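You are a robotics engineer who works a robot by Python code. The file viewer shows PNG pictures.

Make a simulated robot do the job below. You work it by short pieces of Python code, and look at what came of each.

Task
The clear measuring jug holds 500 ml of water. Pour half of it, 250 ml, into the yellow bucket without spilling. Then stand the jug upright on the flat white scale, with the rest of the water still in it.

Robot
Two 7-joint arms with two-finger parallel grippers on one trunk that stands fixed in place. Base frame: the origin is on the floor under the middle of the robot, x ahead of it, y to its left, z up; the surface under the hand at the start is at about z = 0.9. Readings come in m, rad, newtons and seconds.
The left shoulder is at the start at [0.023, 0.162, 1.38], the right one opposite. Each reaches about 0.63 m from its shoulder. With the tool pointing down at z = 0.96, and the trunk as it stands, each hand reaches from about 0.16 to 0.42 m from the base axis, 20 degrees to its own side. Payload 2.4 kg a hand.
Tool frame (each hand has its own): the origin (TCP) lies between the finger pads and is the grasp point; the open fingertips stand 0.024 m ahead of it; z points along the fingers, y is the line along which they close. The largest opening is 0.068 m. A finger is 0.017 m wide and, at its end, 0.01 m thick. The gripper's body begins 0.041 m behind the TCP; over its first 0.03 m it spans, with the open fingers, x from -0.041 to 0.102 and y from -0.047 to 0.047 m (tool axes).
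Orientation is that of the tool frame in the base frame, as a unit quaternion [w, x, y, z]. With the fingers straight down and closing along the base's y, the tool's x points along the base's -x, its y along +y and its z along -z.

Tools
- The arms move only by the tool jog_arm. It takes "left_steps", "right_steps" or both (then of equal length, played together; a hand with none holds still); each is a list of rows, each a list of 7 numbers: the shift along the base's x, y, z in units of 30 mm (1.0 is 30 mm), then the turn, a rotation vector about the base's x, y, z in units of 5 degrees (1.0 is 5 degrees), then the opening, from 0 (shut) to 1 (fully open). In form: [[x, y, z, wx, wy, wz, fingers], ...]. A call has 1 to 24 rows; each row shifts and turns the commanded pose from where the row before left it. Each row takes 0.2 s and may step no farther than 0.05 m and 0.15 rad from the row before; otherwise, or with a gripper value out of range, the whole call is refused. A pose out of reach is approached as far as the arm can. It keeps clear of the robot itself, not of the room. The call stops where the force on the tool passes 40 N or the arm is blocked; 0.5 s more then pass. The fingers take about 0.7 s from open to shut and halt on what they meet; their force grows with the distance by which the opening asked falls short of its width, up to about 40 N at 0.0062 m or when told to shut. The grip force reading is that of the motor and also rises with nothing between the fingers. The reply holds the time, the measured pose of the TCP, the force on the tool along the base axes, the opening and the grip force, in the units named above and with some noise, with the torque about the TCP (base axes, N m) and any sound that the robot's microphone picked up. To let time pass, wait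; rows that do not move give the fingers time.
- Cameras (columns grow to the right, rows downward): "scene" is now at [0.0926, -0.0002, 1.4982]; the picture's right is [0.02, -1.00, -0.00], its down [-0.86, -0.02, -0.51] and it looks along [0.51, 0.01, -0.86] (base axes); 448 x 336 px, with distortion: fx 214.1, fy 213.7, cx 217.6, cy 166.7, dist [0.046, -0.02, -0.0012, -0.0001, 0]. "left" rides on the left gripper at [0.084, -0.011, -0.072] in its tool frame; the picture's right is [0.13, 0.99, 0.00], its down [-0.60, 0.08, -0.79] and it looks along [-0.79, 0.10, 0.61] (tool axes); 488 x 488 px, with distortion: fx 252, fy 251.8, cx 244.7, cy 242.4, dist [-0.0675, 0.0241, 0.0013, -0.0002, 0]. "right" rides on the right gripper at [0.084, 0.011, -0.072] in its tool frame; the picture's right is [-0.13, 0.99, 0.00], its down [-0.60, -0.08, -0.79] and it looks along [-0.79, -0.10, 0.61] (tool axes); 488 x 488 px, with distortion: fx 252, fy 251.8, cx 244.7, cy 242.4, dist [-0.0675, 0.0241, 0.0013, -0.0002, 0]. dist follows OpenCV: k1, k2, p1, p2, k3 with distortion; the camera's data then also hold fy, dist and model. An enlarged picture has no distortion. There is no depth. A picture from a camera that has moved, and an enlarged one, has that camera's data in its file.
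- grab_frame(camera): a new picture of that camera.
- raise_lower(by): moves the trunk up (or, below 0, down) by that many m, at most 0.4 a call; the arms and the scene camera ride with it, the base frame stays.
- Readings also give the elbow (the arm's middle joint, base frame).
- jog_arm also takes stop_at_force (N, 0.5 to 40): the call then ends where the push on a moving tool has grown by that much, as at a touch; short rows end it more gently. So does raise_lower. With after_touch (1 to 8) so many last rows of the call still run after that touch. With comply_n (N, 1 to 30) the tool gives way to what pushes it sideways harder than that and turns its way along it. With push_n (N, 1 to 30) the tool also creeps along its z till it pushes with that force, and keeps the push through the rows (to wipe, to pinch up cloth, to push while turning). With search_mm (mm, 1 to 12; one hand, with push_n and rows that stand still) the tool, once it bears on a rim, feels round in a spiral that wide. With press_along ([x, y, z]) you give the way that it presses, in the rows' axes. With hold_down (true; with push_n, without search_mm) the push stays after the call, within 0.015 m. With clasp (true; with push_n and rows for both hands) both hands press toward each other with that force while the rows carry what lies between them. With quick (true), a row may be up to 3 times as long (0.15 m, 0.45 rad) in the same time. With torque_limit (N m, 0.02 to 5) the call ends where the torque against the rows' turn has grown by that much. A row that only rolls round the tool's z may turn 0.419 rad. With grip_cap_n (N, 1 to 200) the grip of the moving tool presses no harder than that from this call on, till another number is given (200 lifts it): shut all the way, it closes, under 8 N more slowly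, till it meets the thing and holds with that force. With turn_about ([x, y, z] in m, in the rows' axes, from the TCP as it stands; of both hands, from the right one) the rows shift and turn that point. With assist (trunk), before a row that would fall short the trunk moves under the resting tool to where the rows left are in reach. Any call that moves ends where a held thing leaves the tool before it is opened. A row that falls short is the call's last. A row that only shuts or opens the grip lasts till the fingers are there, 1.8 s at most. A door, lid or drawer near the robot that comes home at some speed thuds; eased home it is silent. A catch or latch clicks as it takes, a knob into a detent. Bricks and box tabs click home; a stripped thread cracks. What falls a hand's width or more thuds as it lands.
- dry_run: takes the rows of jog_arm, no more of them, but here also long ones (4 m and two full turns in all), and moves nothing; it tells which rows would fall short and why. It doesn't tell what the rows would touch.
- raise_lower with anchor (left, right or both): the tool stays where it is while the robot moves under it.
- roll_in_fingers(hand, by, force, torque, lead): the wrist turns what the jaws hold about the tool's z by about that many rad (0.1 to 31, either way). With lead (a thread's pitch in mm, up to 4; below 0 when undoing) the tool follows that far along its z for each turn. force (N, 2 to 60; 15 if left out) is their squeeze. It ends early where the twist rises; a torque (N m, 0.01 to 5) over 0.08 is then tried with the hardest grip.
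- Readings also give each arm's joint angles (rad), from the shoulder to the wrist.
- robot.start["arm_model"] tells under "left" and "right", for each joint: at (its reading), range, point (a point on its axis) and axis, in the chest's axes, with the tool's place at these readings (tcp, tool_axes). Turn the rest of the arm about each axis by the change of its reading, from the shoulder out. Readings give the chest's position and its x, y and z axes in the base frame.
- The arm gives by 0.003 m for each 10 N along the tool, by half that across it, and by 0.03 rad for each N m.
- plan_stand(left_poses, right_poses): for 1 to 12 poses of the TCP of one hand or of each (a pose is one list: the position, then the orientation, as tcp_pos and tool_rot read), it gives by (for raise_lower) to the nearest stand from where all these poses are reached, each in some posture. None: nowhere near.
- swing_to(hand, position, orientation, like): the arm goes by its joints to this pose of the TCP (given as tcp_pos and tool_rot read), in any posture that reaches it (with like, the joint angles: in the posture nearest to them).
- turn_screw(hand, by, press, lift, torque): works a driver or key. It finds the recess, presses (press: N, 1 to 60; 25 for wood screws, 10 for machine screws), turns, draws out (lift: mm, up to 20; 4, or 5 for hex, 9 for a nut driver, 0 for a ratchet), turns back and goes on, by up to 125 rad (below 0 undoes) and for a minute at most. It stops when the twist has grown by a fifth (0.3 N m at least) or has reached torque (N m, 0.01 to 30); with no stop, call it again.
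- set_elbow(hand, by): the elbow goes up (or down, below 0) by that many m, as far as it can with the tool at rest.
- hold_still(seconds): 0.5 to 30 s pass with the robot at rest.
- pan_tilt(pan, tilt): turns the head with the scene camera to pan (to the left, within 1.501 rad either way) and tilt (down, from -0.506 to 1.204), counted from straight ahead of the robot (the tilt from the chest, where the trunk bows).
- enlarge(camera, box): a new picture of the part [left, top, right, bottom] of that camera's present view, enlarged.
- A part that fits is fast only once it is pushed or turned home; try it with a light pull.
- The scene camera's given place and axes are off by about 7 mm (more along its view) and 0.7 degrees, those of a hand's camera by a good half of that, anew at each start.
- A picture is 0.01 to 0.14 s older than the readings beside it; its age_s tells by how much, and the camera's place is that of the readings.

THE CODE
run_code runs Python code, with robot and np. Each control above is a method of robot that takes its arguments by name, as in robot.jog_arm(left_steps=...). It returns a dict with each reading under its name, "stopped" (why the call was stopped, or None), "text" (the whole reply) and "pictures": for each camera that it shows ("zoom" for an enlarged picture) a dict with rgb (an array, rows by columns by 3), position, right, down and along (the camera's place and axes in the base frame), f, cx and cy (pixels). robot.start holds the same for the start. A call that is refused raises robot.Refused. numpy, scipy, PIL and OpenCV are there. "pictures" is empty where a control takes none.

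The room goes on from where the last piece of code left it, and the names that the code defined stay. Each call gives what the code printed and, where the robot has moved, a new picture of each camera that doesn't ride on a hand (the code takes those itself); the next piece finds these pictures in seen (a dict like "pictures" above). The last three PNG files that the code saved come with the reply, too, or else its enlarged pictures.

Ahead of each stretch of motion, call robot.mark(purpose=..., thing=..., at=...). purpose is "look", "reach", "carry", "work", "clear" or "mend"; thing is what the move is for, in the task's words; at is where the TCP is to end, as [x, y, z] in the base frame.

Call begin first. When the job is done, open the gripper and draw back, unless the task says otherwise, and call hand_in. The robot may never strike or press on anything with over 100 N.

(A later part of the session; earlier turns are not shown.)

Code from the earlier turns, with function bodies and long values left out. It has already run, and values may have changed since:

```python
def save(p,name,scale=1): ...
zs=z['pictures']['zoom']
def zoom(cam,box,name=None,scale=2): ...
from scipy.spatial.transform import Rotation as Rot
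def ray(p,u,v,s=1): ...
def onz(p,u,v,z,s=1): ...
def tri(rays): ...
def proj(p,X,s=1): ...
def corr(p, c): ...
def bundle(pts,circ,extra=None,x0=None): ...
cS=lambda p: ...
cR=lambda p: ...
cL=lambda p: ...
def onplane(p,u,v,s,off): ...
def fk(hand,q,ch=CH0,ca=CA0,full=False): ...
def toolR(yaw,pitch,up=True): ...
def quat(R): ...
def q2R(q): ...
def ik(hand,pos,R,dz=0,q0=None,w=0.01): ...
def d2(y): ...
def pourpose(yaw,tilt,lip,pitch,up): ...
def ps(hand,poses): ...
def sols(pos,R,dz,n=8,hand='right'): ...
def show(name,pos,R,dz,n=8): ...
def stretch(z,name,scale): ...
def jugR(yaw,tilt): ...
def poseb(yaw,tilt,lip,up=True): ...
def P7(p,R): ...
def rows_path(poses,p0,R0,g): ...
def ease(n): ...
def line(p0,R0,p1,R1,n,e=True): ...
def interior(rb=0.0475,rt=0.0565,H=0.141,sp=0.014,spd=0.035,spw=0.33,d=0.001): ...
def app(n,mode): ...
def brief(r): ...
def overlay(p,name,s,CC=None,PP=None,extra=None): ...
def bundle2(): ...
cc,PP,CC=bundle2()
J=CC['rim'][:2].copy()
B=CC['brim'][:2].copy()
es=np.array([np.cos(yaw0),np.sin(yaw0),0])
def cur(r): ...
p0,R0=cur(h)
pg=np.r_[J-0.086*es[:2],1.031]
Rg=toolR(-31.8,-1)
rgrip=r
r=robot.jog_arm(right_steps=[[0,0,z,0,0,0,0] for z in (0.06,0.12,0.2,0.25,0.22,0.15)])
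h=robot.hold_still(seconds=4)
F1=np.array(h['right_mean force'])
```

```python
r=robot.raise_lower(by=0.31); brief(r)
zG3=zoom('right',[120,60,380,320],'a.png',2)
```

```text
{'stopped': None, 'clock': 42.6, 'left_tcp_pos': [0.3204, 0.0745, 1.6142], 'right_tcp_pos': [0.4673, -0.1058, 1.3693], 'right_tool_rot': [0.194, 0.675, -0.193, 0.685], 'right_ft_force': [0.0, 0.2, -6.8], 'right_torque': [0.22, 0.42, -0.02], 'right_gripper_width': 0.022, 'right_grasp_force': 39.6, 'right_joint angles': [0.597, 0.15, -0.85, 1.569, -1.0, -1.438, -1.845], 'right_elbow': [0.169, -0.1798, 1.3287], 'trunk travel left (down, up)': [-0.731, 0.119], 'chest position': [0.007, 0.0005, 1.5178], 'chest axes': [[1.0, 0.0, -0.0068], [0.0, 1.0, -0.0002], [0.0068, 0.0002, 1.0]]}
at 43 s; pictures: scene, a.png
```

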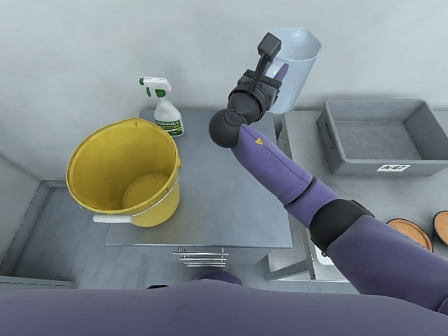

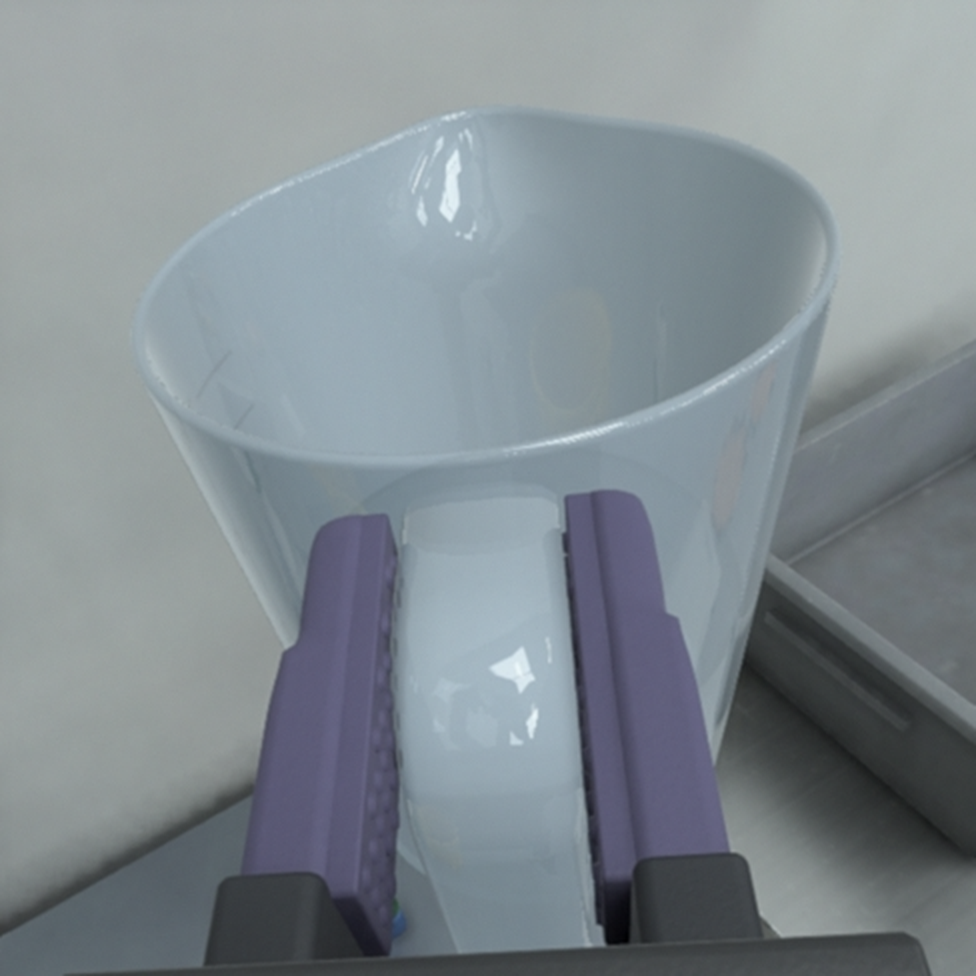

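```python
pG,RGr=cur(rgrip)
Rj0=jugR(-31.8,0); Jb=np.r_[J,0.8995]
def jugpose(p,R,sag):
    # returns origin (base centre) and axes of the jug
    piv=np.array([0.002,0,0.004]); S=Rot.from_euler('y',-sag,degrees=True).as_matrix()
    o=piv+S@(RGr.T@(Jb-pG)-piv); return p+R@o,R@S@RGr.T@Rj0
a_=np.linspace(0,2*np.pi,60)
JM=np.vstack([np.c_[(0.05+0.009*z/0.145)*np.cos(a_),(0.05+0.009*z/0.145)*np.sin(a_),0*a_+z] for z in np.linspace(0,0.145,8)]+[[[0.072,0,0.1445],[-0.093,0,0.03]]])
LIP=np.array([0.072,0,0.1445])
def state(p,R,sag):
    o,Rj=jugpose(p,R,sag); X=o+JM@Rj.T; lip=o+Rj@LIP
    cl=np.min(np.hypot(np.linalg.norm(X[:,:2]-B,axis=1)-0.137,X[:,2]-1.161))
    return dict(tilt=round(float(np.degrees(np.arccos(Rj[2,2]))),1),lip=np.round(lip-np.r_[B,1.161],3),low=round(float(X[:,2].min()),3),clear=round(float(cl),3))
p0,R0=cur(r)
for sg in (0,1,2,3,4,6,8):
    o,Rj=jugpose(p0,R0,sg); print(sg,proj(cR(zG3),o+Rj@LIP,2),state(p0,R0,sg)['tilt'])
def pp(tilt,sag,yaw=48,off=0.035,low=1.168):
    R=toolR(yaw,-1+tilt-sag); o,Rj=jugpose(np.zeros(3),R,sag); lip=o+Rj@LIP; lo=(o+JM@Rj.T)[:,2].min()
    return np.r_[B+off*d2(yaw)-lip[:2],low-lo],R
def carry(n,yaw,off,tilt=36):
    p1,R1=pp(tilt,3,yaw,off,1.175); out=[]
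    for s in ease(n):
        t=np.clip((s-0.35)/0.65,0,1); 
        out.append((p0+(p1-p0)*s,toolR(-31.6+(yaw+31.6)*s,-1+(tilt-3)*t**1.5)))
    return out
for yaw in (42,48,54):
  for off in (0.025,0.035):
    path=carry(14,yaw,off)+[pp(t,3,yaw,off) for t in np.linspace(41,68,10)]
    print(yaw,off,robot.dry_run(right_steps=rows_path(path,p0,R0,0))['text'])
q=np.array(r['right_joint angles'])
for p,R in carry(14,48,0.035)+[pp(t,3) for t in np.linspace(41,68,4)]:
    q,e,m=ik('right',p,R,0.138,q); print(p,state(p,R,3),np.round(q,2),round(e,3))
```

```text
0 [[460.3469  91.2133]] 0.5
1 [[461.9907 104.5021]] 1.4
2 [[463.6003 117.5997]] 2.3
3 [[465.1767 130.5136]] 3.3
4 [[466.7211 143.2506]] 4.3
6 [[469.7188 168.2208]] 6.3
8 [[472.6015 192.5607]] 8.3
42 0.025 every row is in reach
42 0.035 right hand would fall short: row 24 (row 24: joint 2 at its end (1 is at the shoulder); short by 0.004 m and 0.035 rad; no clear posture reaches the last pose from here; it does with the tool turned by [0.244, -0.017, 0.087] rad about the base axes; with assist the robot looks for a place from which the rows are in reach)
48 0.025 every row is in reach
48 0.035 every row is in reach
54 0.025 every row is in reach
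54 0.035 every row is in reach
[ 0.4652 -0.1018  1.3692] {'tilt': 3.1, 'lip': array([ 0.212, -0.427,  0.214]), 'low': 1.232, 'clear': 0.236} [ 0.58  0.12 -0.81  1.56 -1.03 -1.38 -1.86] 0.0
[ 0.4593 -0.0905  1.3688] {'tilt': 3.1, 'lip': array([ 0.211, -0.408,  0.214]), 'low': 1.232, 'clear': 0.222} [ 0.56  0.14 -0.84  1.6  -1.02 -1.36 -1.87] 0.0
[ 0.4501 -0.0732  1.3682] {'tilt': 3.1, 'lip': array([ 0.207, -0.378,  0.213]), 'low': 1.231, 'clear': 0.2} [ 0.54  0.16 -0.88  1.67 -0.99 -1.34 -1.88] 0.0
[ 0.4385 -0.0511  1.3675] {'tilt': 3.1, 'lip': array([ 0.201, -0.339,  0.212]), 'low': 1.23, 'clear': 0.17} [ 0.53  0.18 -0.94  1.74 -0.96 -1.31 -1.89] 0.0
[ 0.4249 -0.0254  1.3666] {'tilt': 3.1, 'lip': array([ 0.192, -0.293,  0.211]), 'low': 1.229, 'clear': 0.137} [ 0.53  0.21 -1.02  1.81 -0.92 -1.27 -1.89] 0.0
[0.4101 0.0027 1.3656] {'tilt': 3.7, 'lip': array([ 0.179, -0.243,  0.209]), 'low': 1.227, 'clear': 0.102} [ 0.55  0.24 -1.1   1.87 -0.86 -1.24 -1.88] 0.0
[0.3947 0.0321 1.3646] {'tilt': 6.8, 'lip': array([ 0.162, -0.19 ,  0.199]), 'low': 1.22, 'clear': 0.071} [ 0.62  0.26 -1.21  1.93 -0.73 -1.24 -1.89] 0.0
[0.3792 0.0614 1.3636] {'tilt': 11.3, 'lip': array([ 0.141, -0.138,  0.186]), 'low': 1.21, 'clear': 0.052} [ 0.73  0.27 -1.32  1.98 -0.55 -1.25 -1.89] 0.0
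[0.3644 0.0895 1.3627] {'tilt': 16.6, 'lip': array([ 0.116, -0.09 ,  0.17 ]), 'low': 1.199, 'clear': 0.038} [ 0.88  0.26 -1.43  2.   -0.34 -1.26 -1.87] 0.0
[0.3508 0.1152 1.3618] {'tilt': 22.2, 'lip': array([ 0.089, -0.049,  0.155]), 'low': 1.19, 'clear': 0.035} [ 1.04  0.23 -1.53  2.   -0.13 -1.24 -1.84] 0.0
[0.3392 0.1374 1.3611] {'tilt': 27.5, 'lip': array([ 0.064, -0.016,  0.14 ]), 'low': 1.183, 'clear': 0.039} [ 1.18  0.18 -1.6   1.97  0.07 -1.18 -1.83] 0.0
[0.3301 0.1546 1.3605] {'tilt': 32.0, 'lip': array([0.043, 0.007, 0.128]), 'low': 1.178, 'clear': 0.042} [ 1.27  0.13 -1.63  1.93  0.23 -1.12 -1.85] 0.0
[0.3241 0.1659 1.3601] {'tilt': 35.0, 'lip': array([0.029, 0.021, 0.121]), 'low': 1.176, 'clear': 0.045} [ 1.32  0.09 -1.65  1.9   0.34 -1.08 -1.88] 0.0
[0.322  0.1699 1.36  ] {'tilt': 36.1, 'lip': array([0.023, 0.026, 0.118]), 'low': 1.175, 'clear': 0.045} [ 1.34  0.08 -1.65  1.88  0.38 -1.07 -1.89] 0.0
[0.3271 0.1755 1.3551] {'tilt': 41.1, 'lip': array([0.023, 0.026, 0.101]), 'low': 1.168, 'clear': 0.038} [ 1.39  0.03 -1.66  1.8   0.52 -1.05 -1.94] 0.0
[0.3379 0.1875 1.3554] {'tilt': 50.1, 'lip': array([0.023, 0.026, 0.083]), 'low': 1.168, 'clear': 0.034} [ 1.49 -0.07 -1.66  1.61  0.82 -1.03 -2.09] 0.0
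[0.3505 0.2015 1.3511] {'tilt': 59.1, 'lip': array([0.023, 0.026, 0.062]), 'low': 1.168, 'clear': 0.031} [ 1.52 -0.2  -1.63  1.33  1.09 -1.06 -2.32] 0.0
[0.3646 0.2172 1.3423] {'tilt': 68.1, 'lip': array([0.023, 0.026, 0.041]), 'low': 1.168, 'clear': 0.027} [ 1.49 -0.4  -1.57  0.91  1.26 -1.14 -2.62] 0.006
at 43 s; pictures: scene
```

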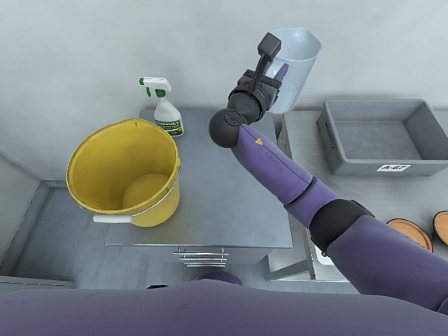

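```python
YAW,OFF=50,0.028
path=carry(24,YAW,OFF); rows=rows_path(path,p0,R0,0)
print(robot.dry_run(right_steps=rows)['text'])
robot.mark(purpose='carry',thing='clear measuring jug',at=[float(v) for v in path[-1][0]])
r=robot.jog_arm(right_steps=rows); brief(r); print(path[-1][0],quat(path[-1][1]))
print(state(*cur(r),2.5))
zG4=zoom('right',[120,60,380,320],'a.png',2)
pl=robot.grab_frame(camera='left')['pictures']['left']; save(pl,'b.png',2)
```

```text
every row is in reach
{'stopped': None, 'clock': 48.5, 'left_tcp_pos': [0.3204, 0.0771, 1.6134], 'right_tcp_pos': [0.3179, 0.1616, 1.3619], 'right_tool_rot': [-0.203, 0.793, 0.371, 0.439], 'right_ft_force': [0.2, 0.4, -6.7], 'right_torque': [-0.17, 0.11, -0.03], 'right_gripper_width': 0.022, 'right_grasp_force': 40.2, 'right_joint angles': [0.845, 0.063, -1.216, 1.95, 0.29, -1.23, -2.471], 'right_elbow': [0.2057, -0.1522, 1.3653], 'trunk travel left (down, up)': [-0.731, 0.119], 'chest position': [0.0079, 0.002, 1.5189], 'chest axes': [[1.0, 0.0, -0.0062], [0.0, 1.0, -0.0012], [0.0062, 0.0012, 1.0]]}
[0.3202 0.1622 1.36  ] [-0.20488939898367553, 0.7926746512761487, 0.36963026031541096, 0.4393867340595364]
{'tilt': 35.8, 'lip': array([0.016, 0.021, 0.12 ]), 'low': 1.177, 'clear': 0.043}
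at 49 s; pictures: scene, a.png, b.png
```

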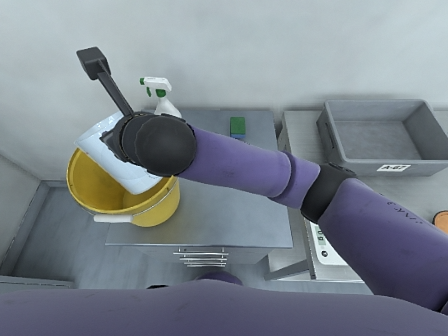

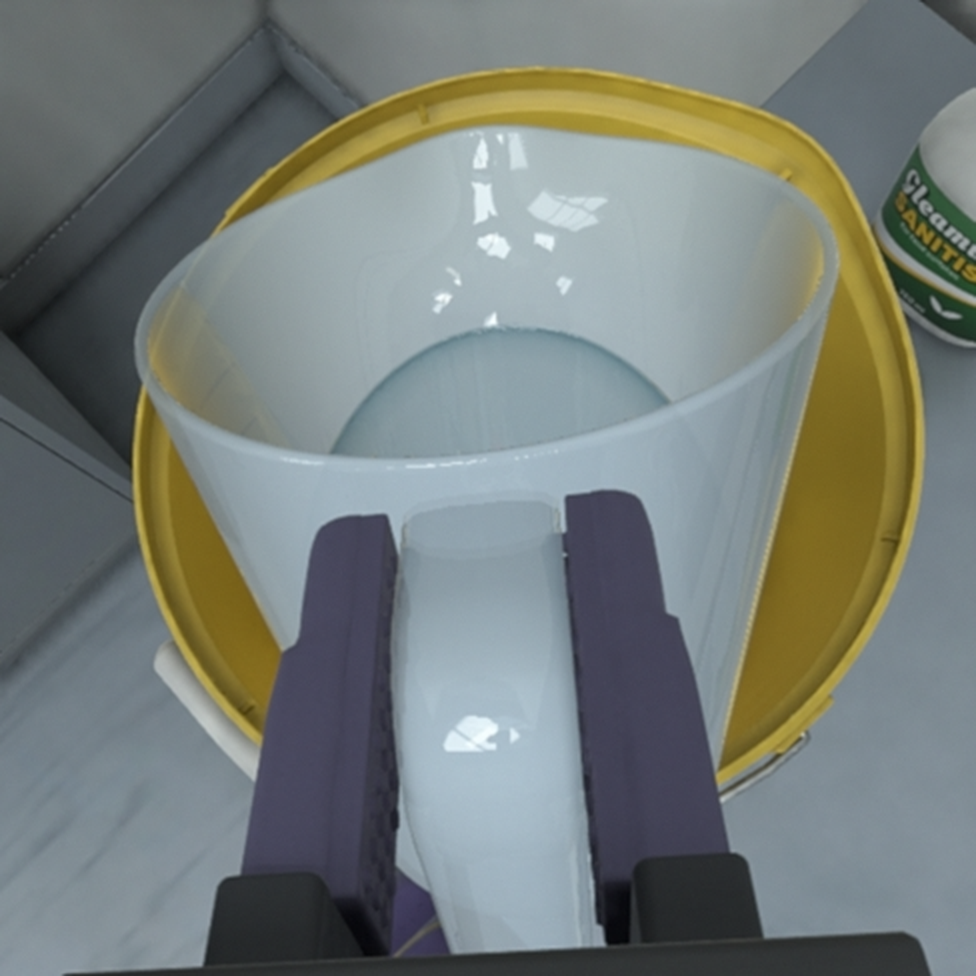

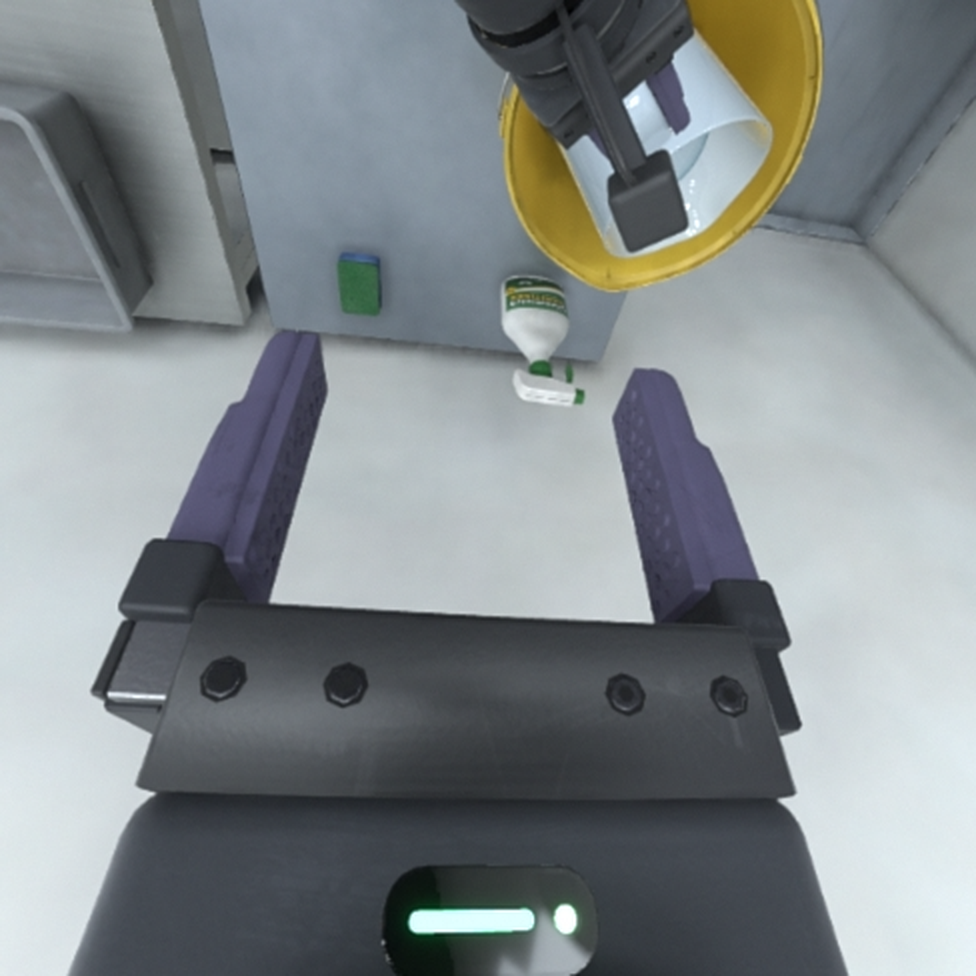

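```python
h=robot.hold_still(seconds=20); F2=np.array(h['right_mean force']); print(F2)
zG5=zoom('right',[120,60,380,320])
p0,R0=cur(h); SAG=3.3
o,Rj=jugpose(p0,R0,SAG)
overlay(cR(zG5),'a.png',2,{'b':CC['brim']},None,o+JM[-62:]@Rj.T)
print(state(p0,R0,SAG))
print(robot.dry_run(right_steps=rows_path([pp(t,SAG,YAW,OFF) for t in np.linspace(38,69,24)],p0,R0,0))['text'])
```

```text
[-0.01 -0.05 -6.44]
{'tilt': 36.5, 'lip': array([0.015, 0.021, 0.119]), 'low': 1.177, 'clear': 0.042}
every row is in reach
at 69 s; pictures: scene, a.png
```

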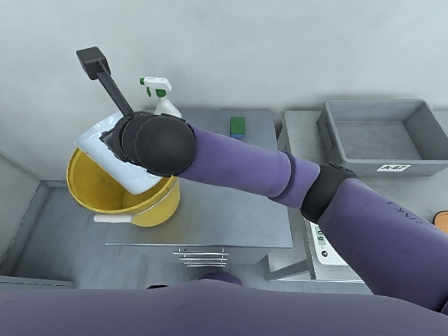

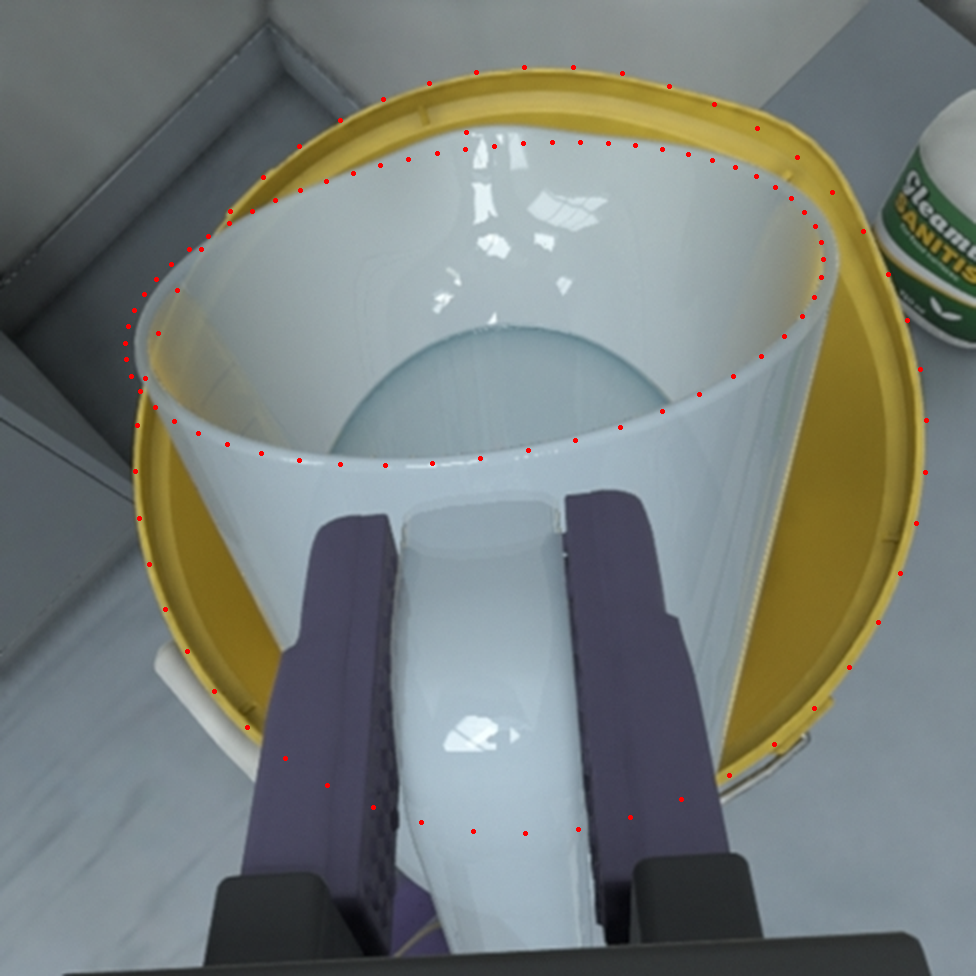

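```python
h=robot.hold_still(seconds=30); F3=np.array(h['right_mean force']); print(F3)
W0=-(F2[2]*20+F3[2]*30)/50; print('W0',W0)
p0,R0=cur(h)
path=[pp(36.5+(56-36.5)*s,SAG,YAW,OFF,1.177-0.008*s) for s in ease(22)]
dp=p0-pp(36.5,SAG,YAW,OFF,1.177)[0]
path=[(p+dp*(1-s),R) for (p,R),s in zip(path,ease(22))]
robot.mark(purpose='work',thing='pour 250 ml of water into the yellow bucket',at=[float(v) for v in pp(61,SAG,YAW,OFF)[0]])
r=robot.jog_arm(right_steps=rows_path(path,p0,R0,0)); print(r['text']); cmd=path[-1]
zP1=zoom('right',[120,60,380,320],'a.png',2)
for T in (2,2,10):
    h=robot.hold_still(seconds=T); print(h['right_mean force'],'poured',(W0+h['right_mean force'][2])/9.81*1000,state(*cur(h),SAG))
zP2=zoom('right',[120,60,380,320],'b.png',2)
zoom('scene',[55,110,215,230],'c.png',2);
```

```text
[ 0.01  0.03 -6.45]
W0 6.446000000000001
clock: 103.2
left_tcp_pos: [0.3204, 0.0773, 1.6134]
left_tool_rot: [-0.001, 0.0, 1.0, 0.0]
left_ft_force: [-0.6, -0.4, 0.3]
left_torque: [0.01, 0.03, -0.01]
left_gripper_width: 0.0679
left_grasp_force: 0.0
left_joint angles: [2.313, 0.384, -1.58, 1.265, 2.182, -2.007, 1.018]
left_elbow: [0.1893, 0.2281, 1.6767]
right_tcp_pos: [0.3448, 0.1906, 1.3541]
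right_tool_rot: [-0.136, 0.856, 0.399, 0.299]
right_ft_force: [0.3, -0.2, -6.6]
right_torque: [0.06, -0.03, 0.01]
right_gripper_width: 0.022
right_grasp_force: 39.7
right_joint angles: [1.051, -0.178, -1.169, 1.515, 0.614, -1.401, -2.601]
right_elbow: [0.2277, -0.097, 1.4112]
right joints allow a turn about the tool's z of: [1.396, -1.047]
trunk travel left (down, up): [-0.731, 0.119]
chest position: [0.0077, 0.0019, 1.5176]
chest axes: [[1.0, 0.0, -0.0065], [0.0, 1.0, -0.0017], [0.0065, 0.0017, 1.0]]
head pan, tilt: [0.019, 1.031]
[-0.15, 0.08, -5.88] poured 57.696228338430245 {'tilt': 55.8, 'lip': array([0.021, 0.022, 0.071]), 'low': 1.169, 'clear': 0.029}
[-0.03, -0.05, -5.52] poured 94.39347604485229 {'tilt': 55.8, 'lip': array([0.021, 0.022, 0.071]), 'low': 1.169, 'clear': 0.029}
[0.01, 0.09, -5.31] poured 115.80020387359846 {'tilt': 55.8, 'lip': array([0.021, 0.022, 0.071]), 'low': 1.169, 'clear': 0.029}
at 120 s; pictures: scene, a.png, b.png, c.png
```

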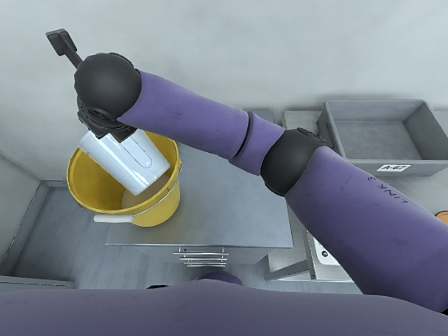

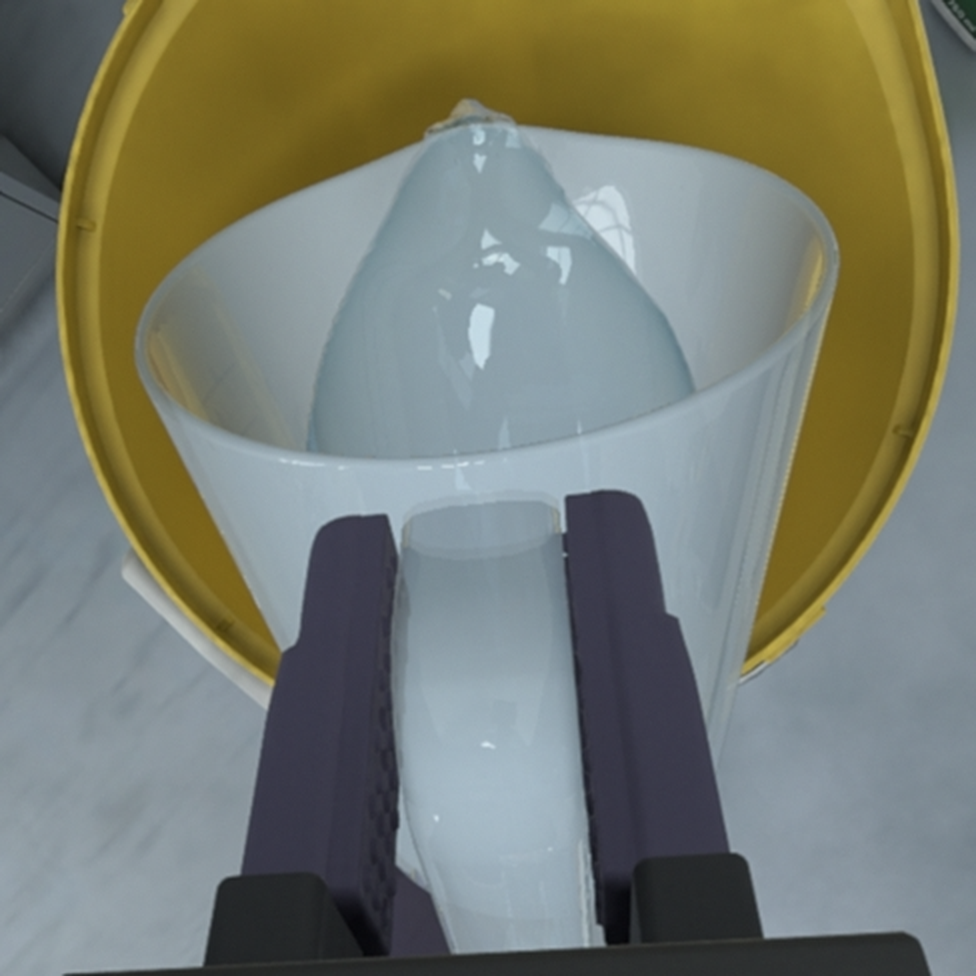

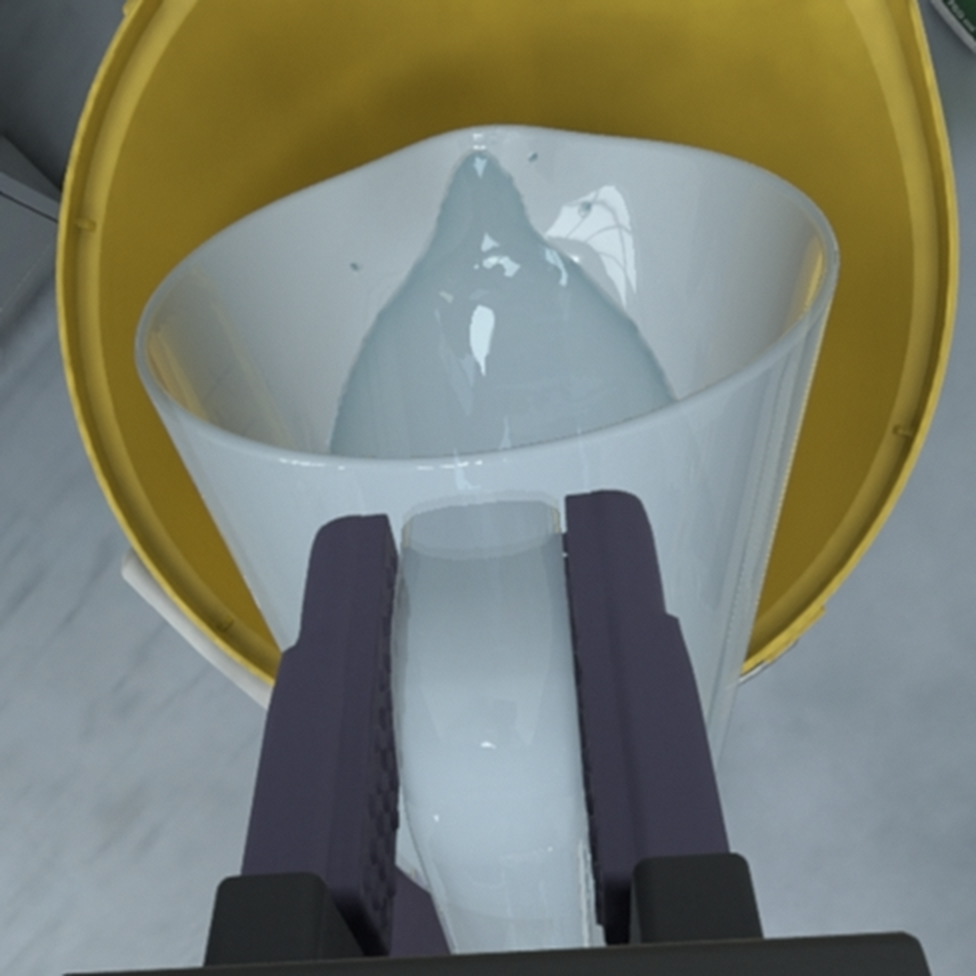

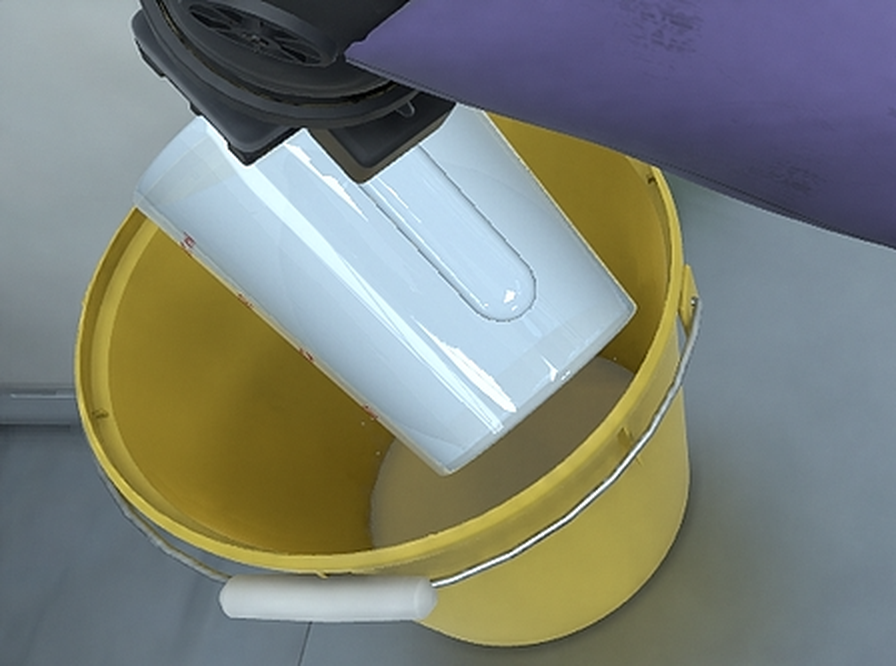

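```python
def weigh(T):
    global h
    h=robot.hold_still(seconds=T); v=(W0+h['right_mean force'][2])/9.81*1000
    print(T,h['right_mean force'],'poured %.0f'%v,state(*cur(h),SAG)); return v
v1=weigh(20)
def tiltto(t0,t1,n):
    a=pp(t0,SAG,YAW,OFF,1.169)
    rows=rows_path([pp(t0+(t1-t0)*s,SAG,YAW,OFF,1.169) for s in ease(n)],*a,0)
    d=robot.dry_run(right_steps=rows)['text']; print(d); assert d.startswith('every')
    return robot.jog_arm(right_steps=rows)
T1=56+min((230-v1)/22.5,5); print(T1)
r=tiltto(56,T1,8); print(r['stopped'],r['right_joint angles'])
weigh(10); v2=weigh(25)
zP3=zoom('right',[120,60,380,320],'b.png',2)
zoom('scene',[55,110,215,230],'c.png',2);
```

```text
20 [-0.04, 0.0, -5.31] poured 116 {'tilt': 55.8, 'lip': array([0.021, 0.022, 0.071]), 'low': 1.169, 'clear': 0.029}
61
every row is in reach
None [1.178, -0.229, -1.243, 1.349, 0.766, -1.361, -2.59]
10 [0.07, 0.0, -4.38] poured 211 {'tilt': 60.9, 'lip': array([0.019, 0.022, 0.058]), 'low': 1.168, 'clear': 0.026}
25 [-0.02, 0.04, -4.17] poured 232 {'tilt': 60.9, 'lip': array([0.019, 0.022, 0.058]), 'low': 1.168, 'clear': 0.026}
at 178 s; pictures: scene, b.png, c.png
```

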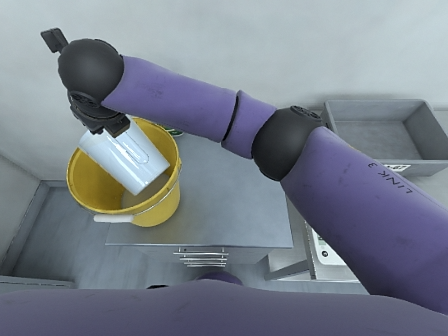

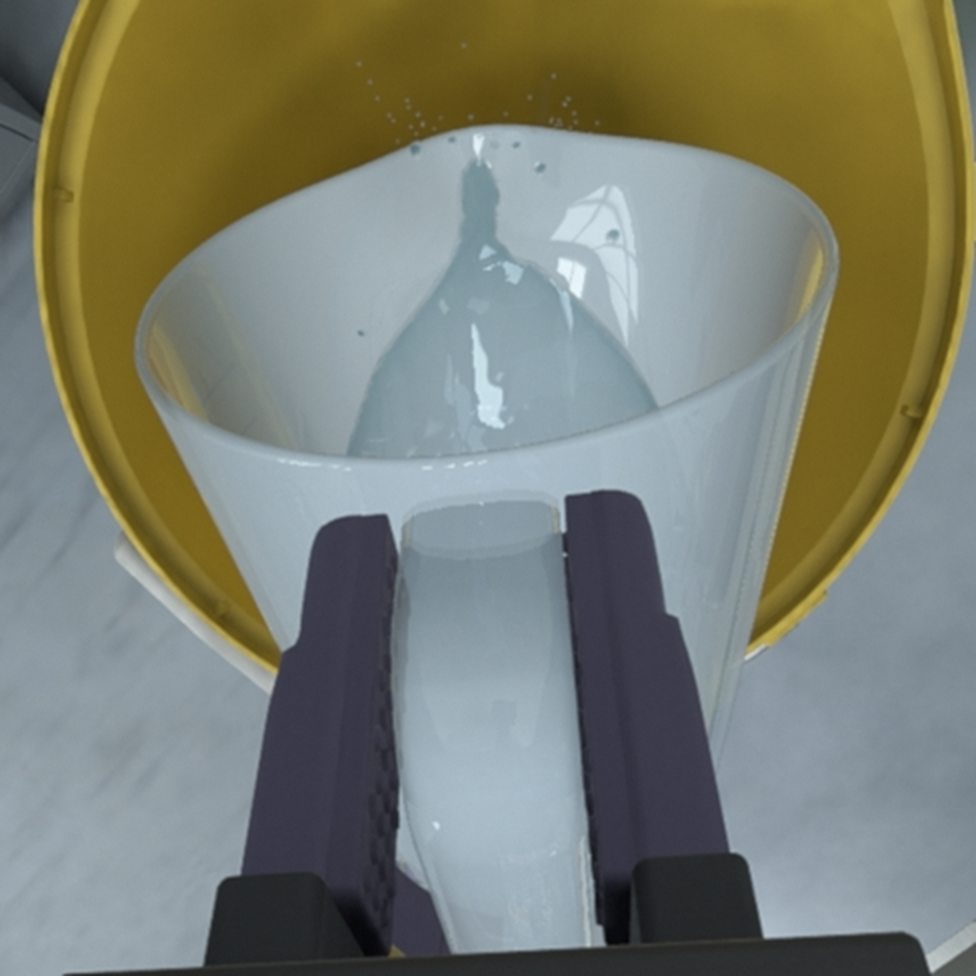

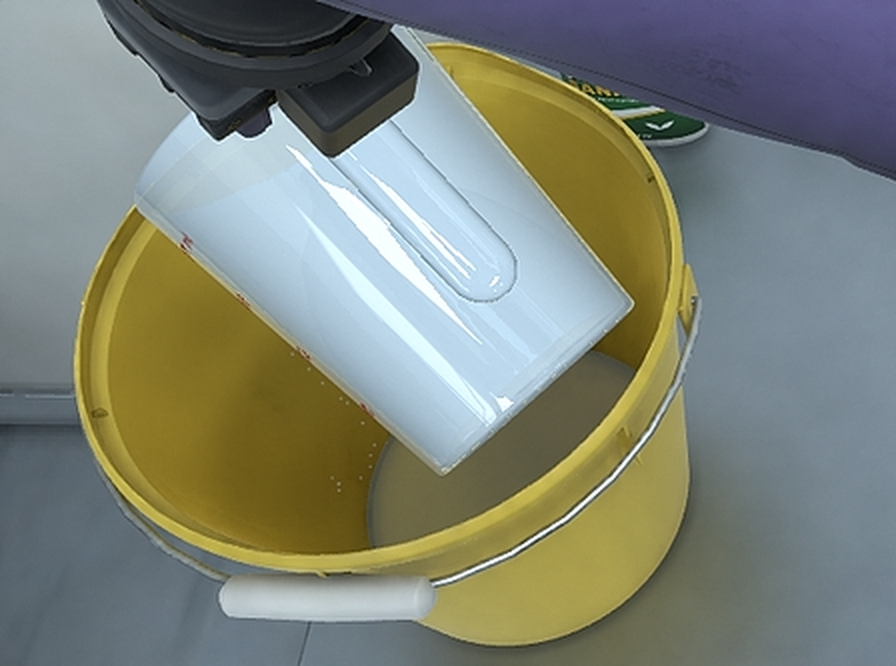

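```python
v2b=weigh(25); v2m=(v2+v2b)/2
T2=T1+(250-v2m)/20.5; print(T2)
r=tiltto(T1,T2,3); print(r['stopped'])
weigh(8); v3=weigh(30)
zP4=zoom('right',[120,60,380,320],'b.png',2)
```

```text
25 [0.01, 0.02, -4.14] poured 235 {'tilt': 60.9, 'lip': array([0.019, 0.022, 0.058]), 'low': 1.168, 'clear': 0.026}
61.80306307650232
every row is in reach
None
8 [0.1, -0.09, -4.09] poured 240 {'tilt': 61.5, 'lip': array([0.02 , 0.021, 0.058]), 'low': 1.169, 'clear': 0.026}
30 [-0.02, 0.07, -4.08] poured 241 {'tilt': 61.5, 'lip': array([0.02 , 0.021, 0.058]), 'low': 1.169, 'clear': 0.026}
at 242 s; pictures: scene, b.png
```

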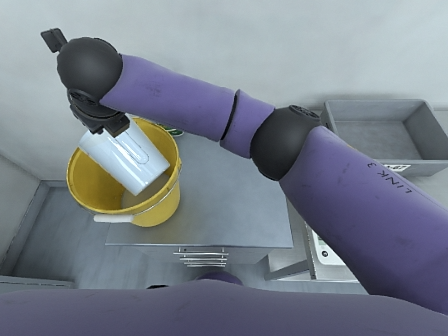

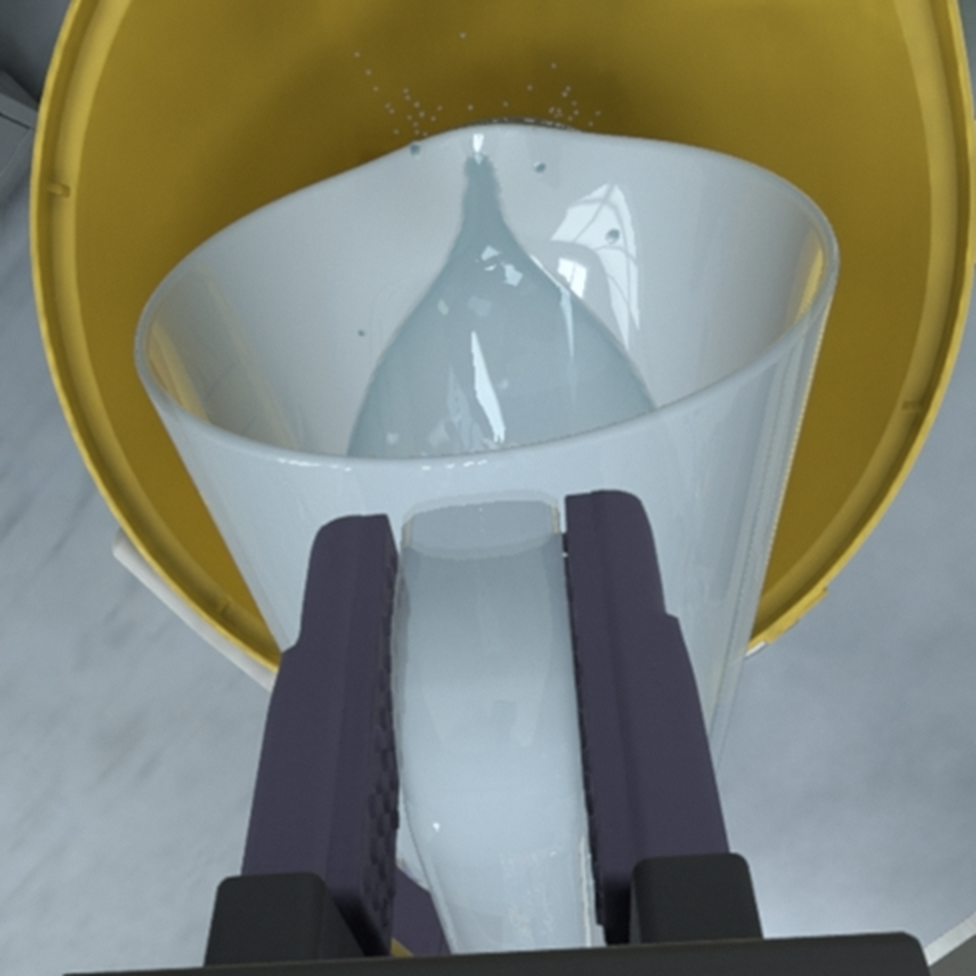

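```python
v3b=weigh(30)
```

```text
30 [0.01, -0.02, -4.11] poured 238 {'tilt': 61.5, 'lip': array([0.02 , 0.021, 0.058]), 'low': 1.169, 'clear': 0.026}
at 272 s; pictures: scene
```

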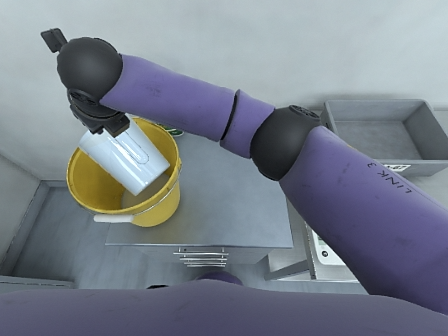

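```python
T3=T2+0.6
r=tiltto(T2,T3,2); print(r['stopped'])
weigh(8); v4=weigh(30); v4b=weigh(20)
zP5=zoom('right',[120,60,380,320],'b.png',2)
```

```text
every row is in reach
None
8 [0.13, 0.0, -4.07] poured 242 {'tilt': 62.0, 'lip': array([0.019, 0.023, 0.056]), 'low': 1.169, 'clear': 0.027}
30 [0.01, -0.02, -3.91] poured 259 {'tilt': 62.0, 'lip': array([0.019, 0.023, 0.056]), 'low': 1.169, 'clear': 0.027}
20 [0.0, -0.07, -3.92] poured 257 {'tilt': 62.0, 'lip': array([0.019, 0.023, 0.056]), 'low': 1.169, 'clear': 0.027}
at 331 s; pictures: scene, b.png
```

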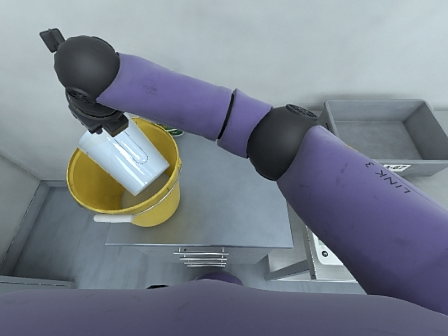

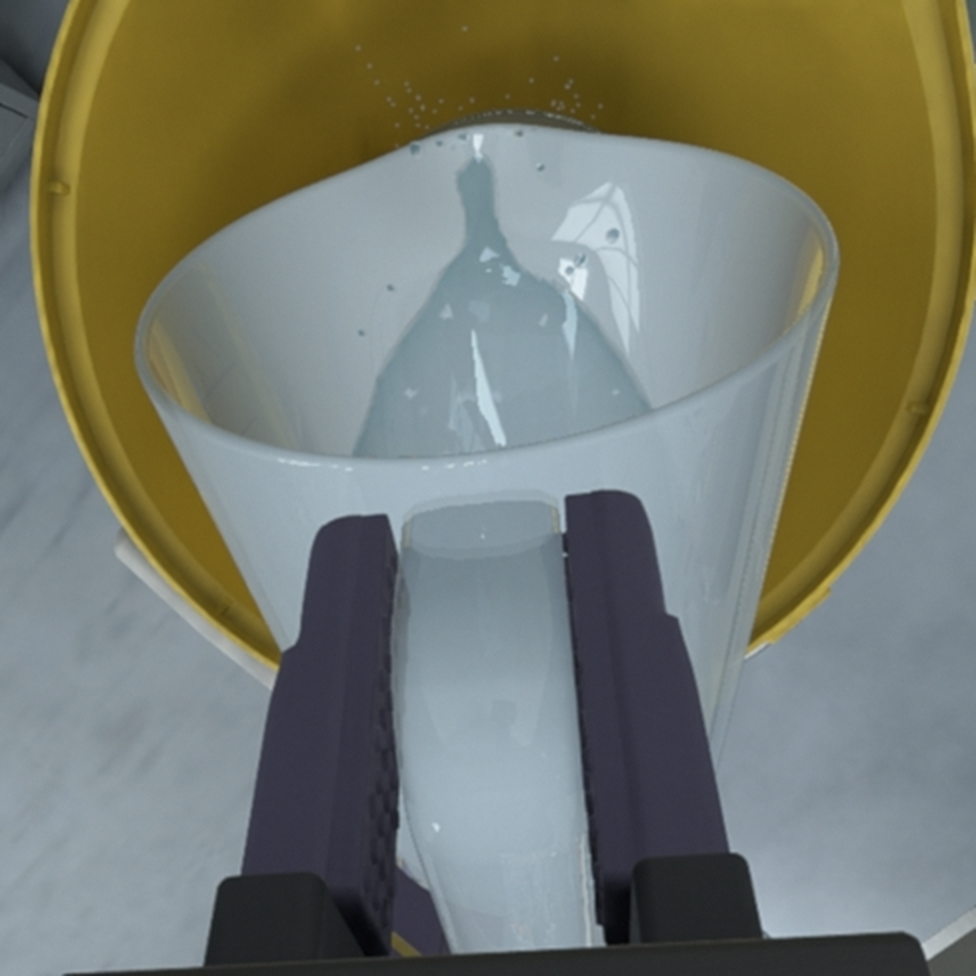

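```python
for u,v in [(46,68),(298,71),(389,285),(98,280),(103,129),(123,204),(118,237),(345,150)]:
    print(onz(cS(zs),u,v,0.917))
SC=np.array([0.257,-0.435])
p0,R0=cur(h)
a=pp(T3,SAG,YAW,OFF,1.169)
back=[pp(T3+(32-T3)*s,SAG,YAW,OFF,1.169+0.014*s) for s in ease(11)]
rows1=rows_path(back,*a,0)
def carry2(n,yawS,pa,Ra,ya=YAW):
    pit0=np.degrees(np.arcsin(-Ra[2,2])); pit1=-1.3-SAG
    pe=np.r_[SC-0.079*d2(yawS)-0.007*d2(yawS),1.364]; Re=toolR(yawS,pit1)
    w0=pa-0.166*Ra[:,2]; w1=pe-0.166*Re[:,2]; out=[]
    for s in ease(n):
        t=min(s/0.6,1); R=toolR(ya+(yawS-ya)*s,pit0+(pit1-pit0)*(1-(1-t)**2))
        p=w0+(w1-w0)*s+np.array([0.05*4*s*(1-s),0,0])+0.166*R[:,2]; p[2]=pa[2]+(pe[2]-pa[2])*s
        out.append((p,R))
    return out
for ys in (-55,-65,-75):
    path=back[1::3]+carry2(20,ys,*back[-1])
    print(ys,robot.dry_run(right_steps=rows_path(path,*a,0))['text'])
q=np.array(h['right_joint angles'])
for p,R in back[1::3]+carry2(12,-65,*back[-1]):
    q,e,m=ik('right',p,R,0.138,q); print(p,state(p,R,SAG),np.round(q,2),round(e,3))
print(np.abs(np.linalg.norm(np.array(rows_path(carry2(24,-65,*back[-1]),*back[-1],0))[:,:3],axis=1)).max()*0.03,np.radians(5*np.linalg.norm(np.array(rows_path(carry2(24,-65,*back[-1]),*back[-1],0))[:,3:6],axis=1).max()))
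```

```text
[ 0.3447 -0.3133  0.917 ]
[ 0.3446 -0.5303  0.917 ]
[ 0.1735 -0.527   0.917 ]
[ 0.1741 -0.3116  0.917 ]
[ 0.2907 -0.3476  0.917 ]
[ 0.23   -0.3464  0.917 ]
[ 0.2051 -0.3354  0.917 ]
[ 0.2755 -0.5399  0.917 ]
-55 every row is in reach
-65 every row is in reach
-75 every row is in reach
[0.3486 0.1961 1.3527] {'tilt': 59.8, 'lip': array([0.018, 0.021, 0.063]), 'low': 1.17, 'clear': 0.027} [ 1.53 -0.17 -1.64  1.36  1.12 -1.05 -2.35] 0.0
[0.3345 0.1793 1.3626] {'tilt': 49.4, 'lip': array([0.018, 0.021, 0.091]), 'low': 1.175, 'clear': 0.036} [ 1.52 -0.02 -1.67  1.68  0.83 -1.   -2.08] 0.0
[0.3216 0.164  1.3662] {'tilt': 37.6, 'lip': array([0.018, 0.021, 0.12 ]), 'low': 1.18, 'clear': 0.046} [ 1.4   0.11 -1.66  1.91  0.45 -1.03 -1.91] 0.0
[0.3168 0.1582 1.3652] {'tilt': 32.1, 'lip': array([0.018, 0.021, 0.133]), 'low': 1.183, 'clear': 0.05} [ 1.31  0.16 -1.65  1.98  0.27 -1.03 -1.88] 0.0
[0.3254 0.1514 1.3652] {'tilt': 30.0, 'lip': array([0.033, 0.013, 0.138]), 'low': 1.185, 'clear': 0.049} [ 1.27  0.18 -1.64  1.98  0.2  -1.04 -1.87] 0.0
[0.3474 0.13   1.3651] {'tilt': 24.6, 'lip': array([ 0.07 , -0.016,  0.152]), 'low': 1.19, 'clear': 0.044} [ 1.17  0.25 -1.59  1.98  0.02 -1.06 -1.84] 0.0
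[0.3746 0.0919 1.365 ] {'tilt': 17.5, 'lip': array([ 0.116, -0.071,  0.171]), 'low': 1.2, 'clear': 0.04} [ 1.01  0.33 -1.49  1.99 -0.23 -1.09 -1.82] 0.0
[0.3971 0.037  1.3649] {'tilt': 10.2, 'lip': array([ 0.156, -0.153,  0.19 ]), 'low': 1.213, 'clear': 0.059} [ 0.81  0.42 -1.34  1.99 -0.49 -1.11 -1.8 ] 0.0
[ 0.4072 -0.03    1.3647] {'tilt': 4.3, 'lip': array([ 0.175, -0.256,  0.206]), 'low': 1.225, 'clear': 0.116} [ 0.57  0.48 -1.12  2.02 -0.74 -1.12 -1.81] 0.0
[ 0.4007 -0.1024  1.3646] {'tilt': 0.7, 'lip': array([ 0.168, -0.368,  0.216]), 'low': 1.233, 'clear': 0.197} [ 0.32  0.49 -0.86  2.07 -0.93 -1.13 -1.85] 0.0
[ 0.3783 -0.1733  1.3645] {'tilt': 0.3, 'lip': array([ 0.135, -0.476,  0.218]), 'low': 1.234, 'clear': 0.278} [ 0.09  0.47 -0.6   2.15 -1.06 -1.16 -1.9 ] 0.0
[ 0.3429 -0.2369  1.3643] {'tilt': 0.3, 'lip': array([ 0.082, -0.572,  0.218]), 'low': 1.234, 'clear': 0.352} [-0.1   0.42 -0.37  2.23 -1.14 -1.19 -1.93] 0.0
[ 0.3011 -0.2887  1.3642] {'tilt': 0.3, 'lip': array([ 0.019, -0.649,  0.218]), 'low': 1.234, 'clear': 0.412} [-0.27  0.36 -0.17  2.31 -1.2  -1.21 -1.93] 0.0
[ 0.2611 -0.3263  1.3641] {'tilt': 0.3, 'lip': array([-0.041, -0.702,  0.218]), 'low': 1.234, 'clear': 0.455} [-0.39  0.3  -0.02  2.36 -1.24 -1.22 -1.92] 0.0
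[ 0.2318 -0.3492  1.364 ] {'tilt': 0.3, 'lip': array([-0.085, -0.734,  0.218]), 'low': 1.234, 'clear': 0.483} [-0.47  0.26  0.08  2.39 -1.25 -1.23 -1.9 ] 0.0
[ 0.2207 -0.3571  1.364 ] {'tilt': 0.3, 'lip': array([-0.102, -0.745,  0.218]), 'low': 1.234, 'clear': 0.493} [-0.49  0.24  0.12  2.41 -1.26 -1.23 -1.89] 0.0
0.03728892783173637 0.1289743336043926
at 331 s; pictures: scene
```

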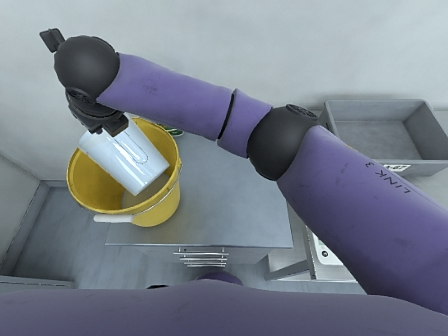

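```python
SC=np.array([0.262,-0.433]); YS=-72
path=carry2(24,YS,*back[-1]); rows2=rows_path(path,*back[-1],0)
d=robot.dry_run(right_steps=rows_path(back[1::3]+carry2(20,YS,*back[-1]),*a,0))['text']; print(d); assert d.startswith('every')
robot.mark(purpose='carry',thing='clear measuring jug to the flat white scale',at=[float(path[-1][0][0]),float(path[-1][0][1]),1.05])
r=robot.jog_arm(right_steps=rows1); print(r['stopped'],state(*cur(r),SAG)); assert r['stopped'] is None
r=robot.jog_arm(right_steps=rows2); brief(r); print(path[-1][0])
zC=zoom('right',[120,60,380,320],'a.png',2)
pr=robot.grab_frame(camera='right')['pictures']['right']; save(pr,'b.png',2)
```

```text
every row is in reach
None {'tilt': 32.0, 'lip': array([0.02 , 0.02 , 0.131]), 'low': 1.181, 'clear': 0.048}
{'stopped': None, 'clock': 339.3, 'left_tcp_pos': [0.3195, 0.0742, 1.6129], 'right_tcp_pos': [0.2368, -0.354, 1.3633], 'right_tool_rot': [0.43, 0.55, -0.401, 0.593], 'right_ft_force': [-0.5, 0.3, -3.8], 'right_torque': [0.34, 0.09, 0.0], 'right_gripper_width': 0.022, 'right_grasp_force': 40.0, 'right_joint angles': [-0.314, 0.55, -0.138, 2.311, -1.204, -1.707, -1.852], 'right_elbow': [-0.0205, -0.284, 1.3137], 'trunk travel left (down, up)': [-0.731, 0.119], 'chest position': [0.0046, -0.002, 1.5189], 'chest axes': [[1.0, 0.0, -0.0048], [0.0, 1.0, 0.0013], [0.0048, -0.0013, 1.0]]}
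[ 0.2354 -0.3512  1.364 ]
at 339 s; pictures: scene, a.png, b.png
```

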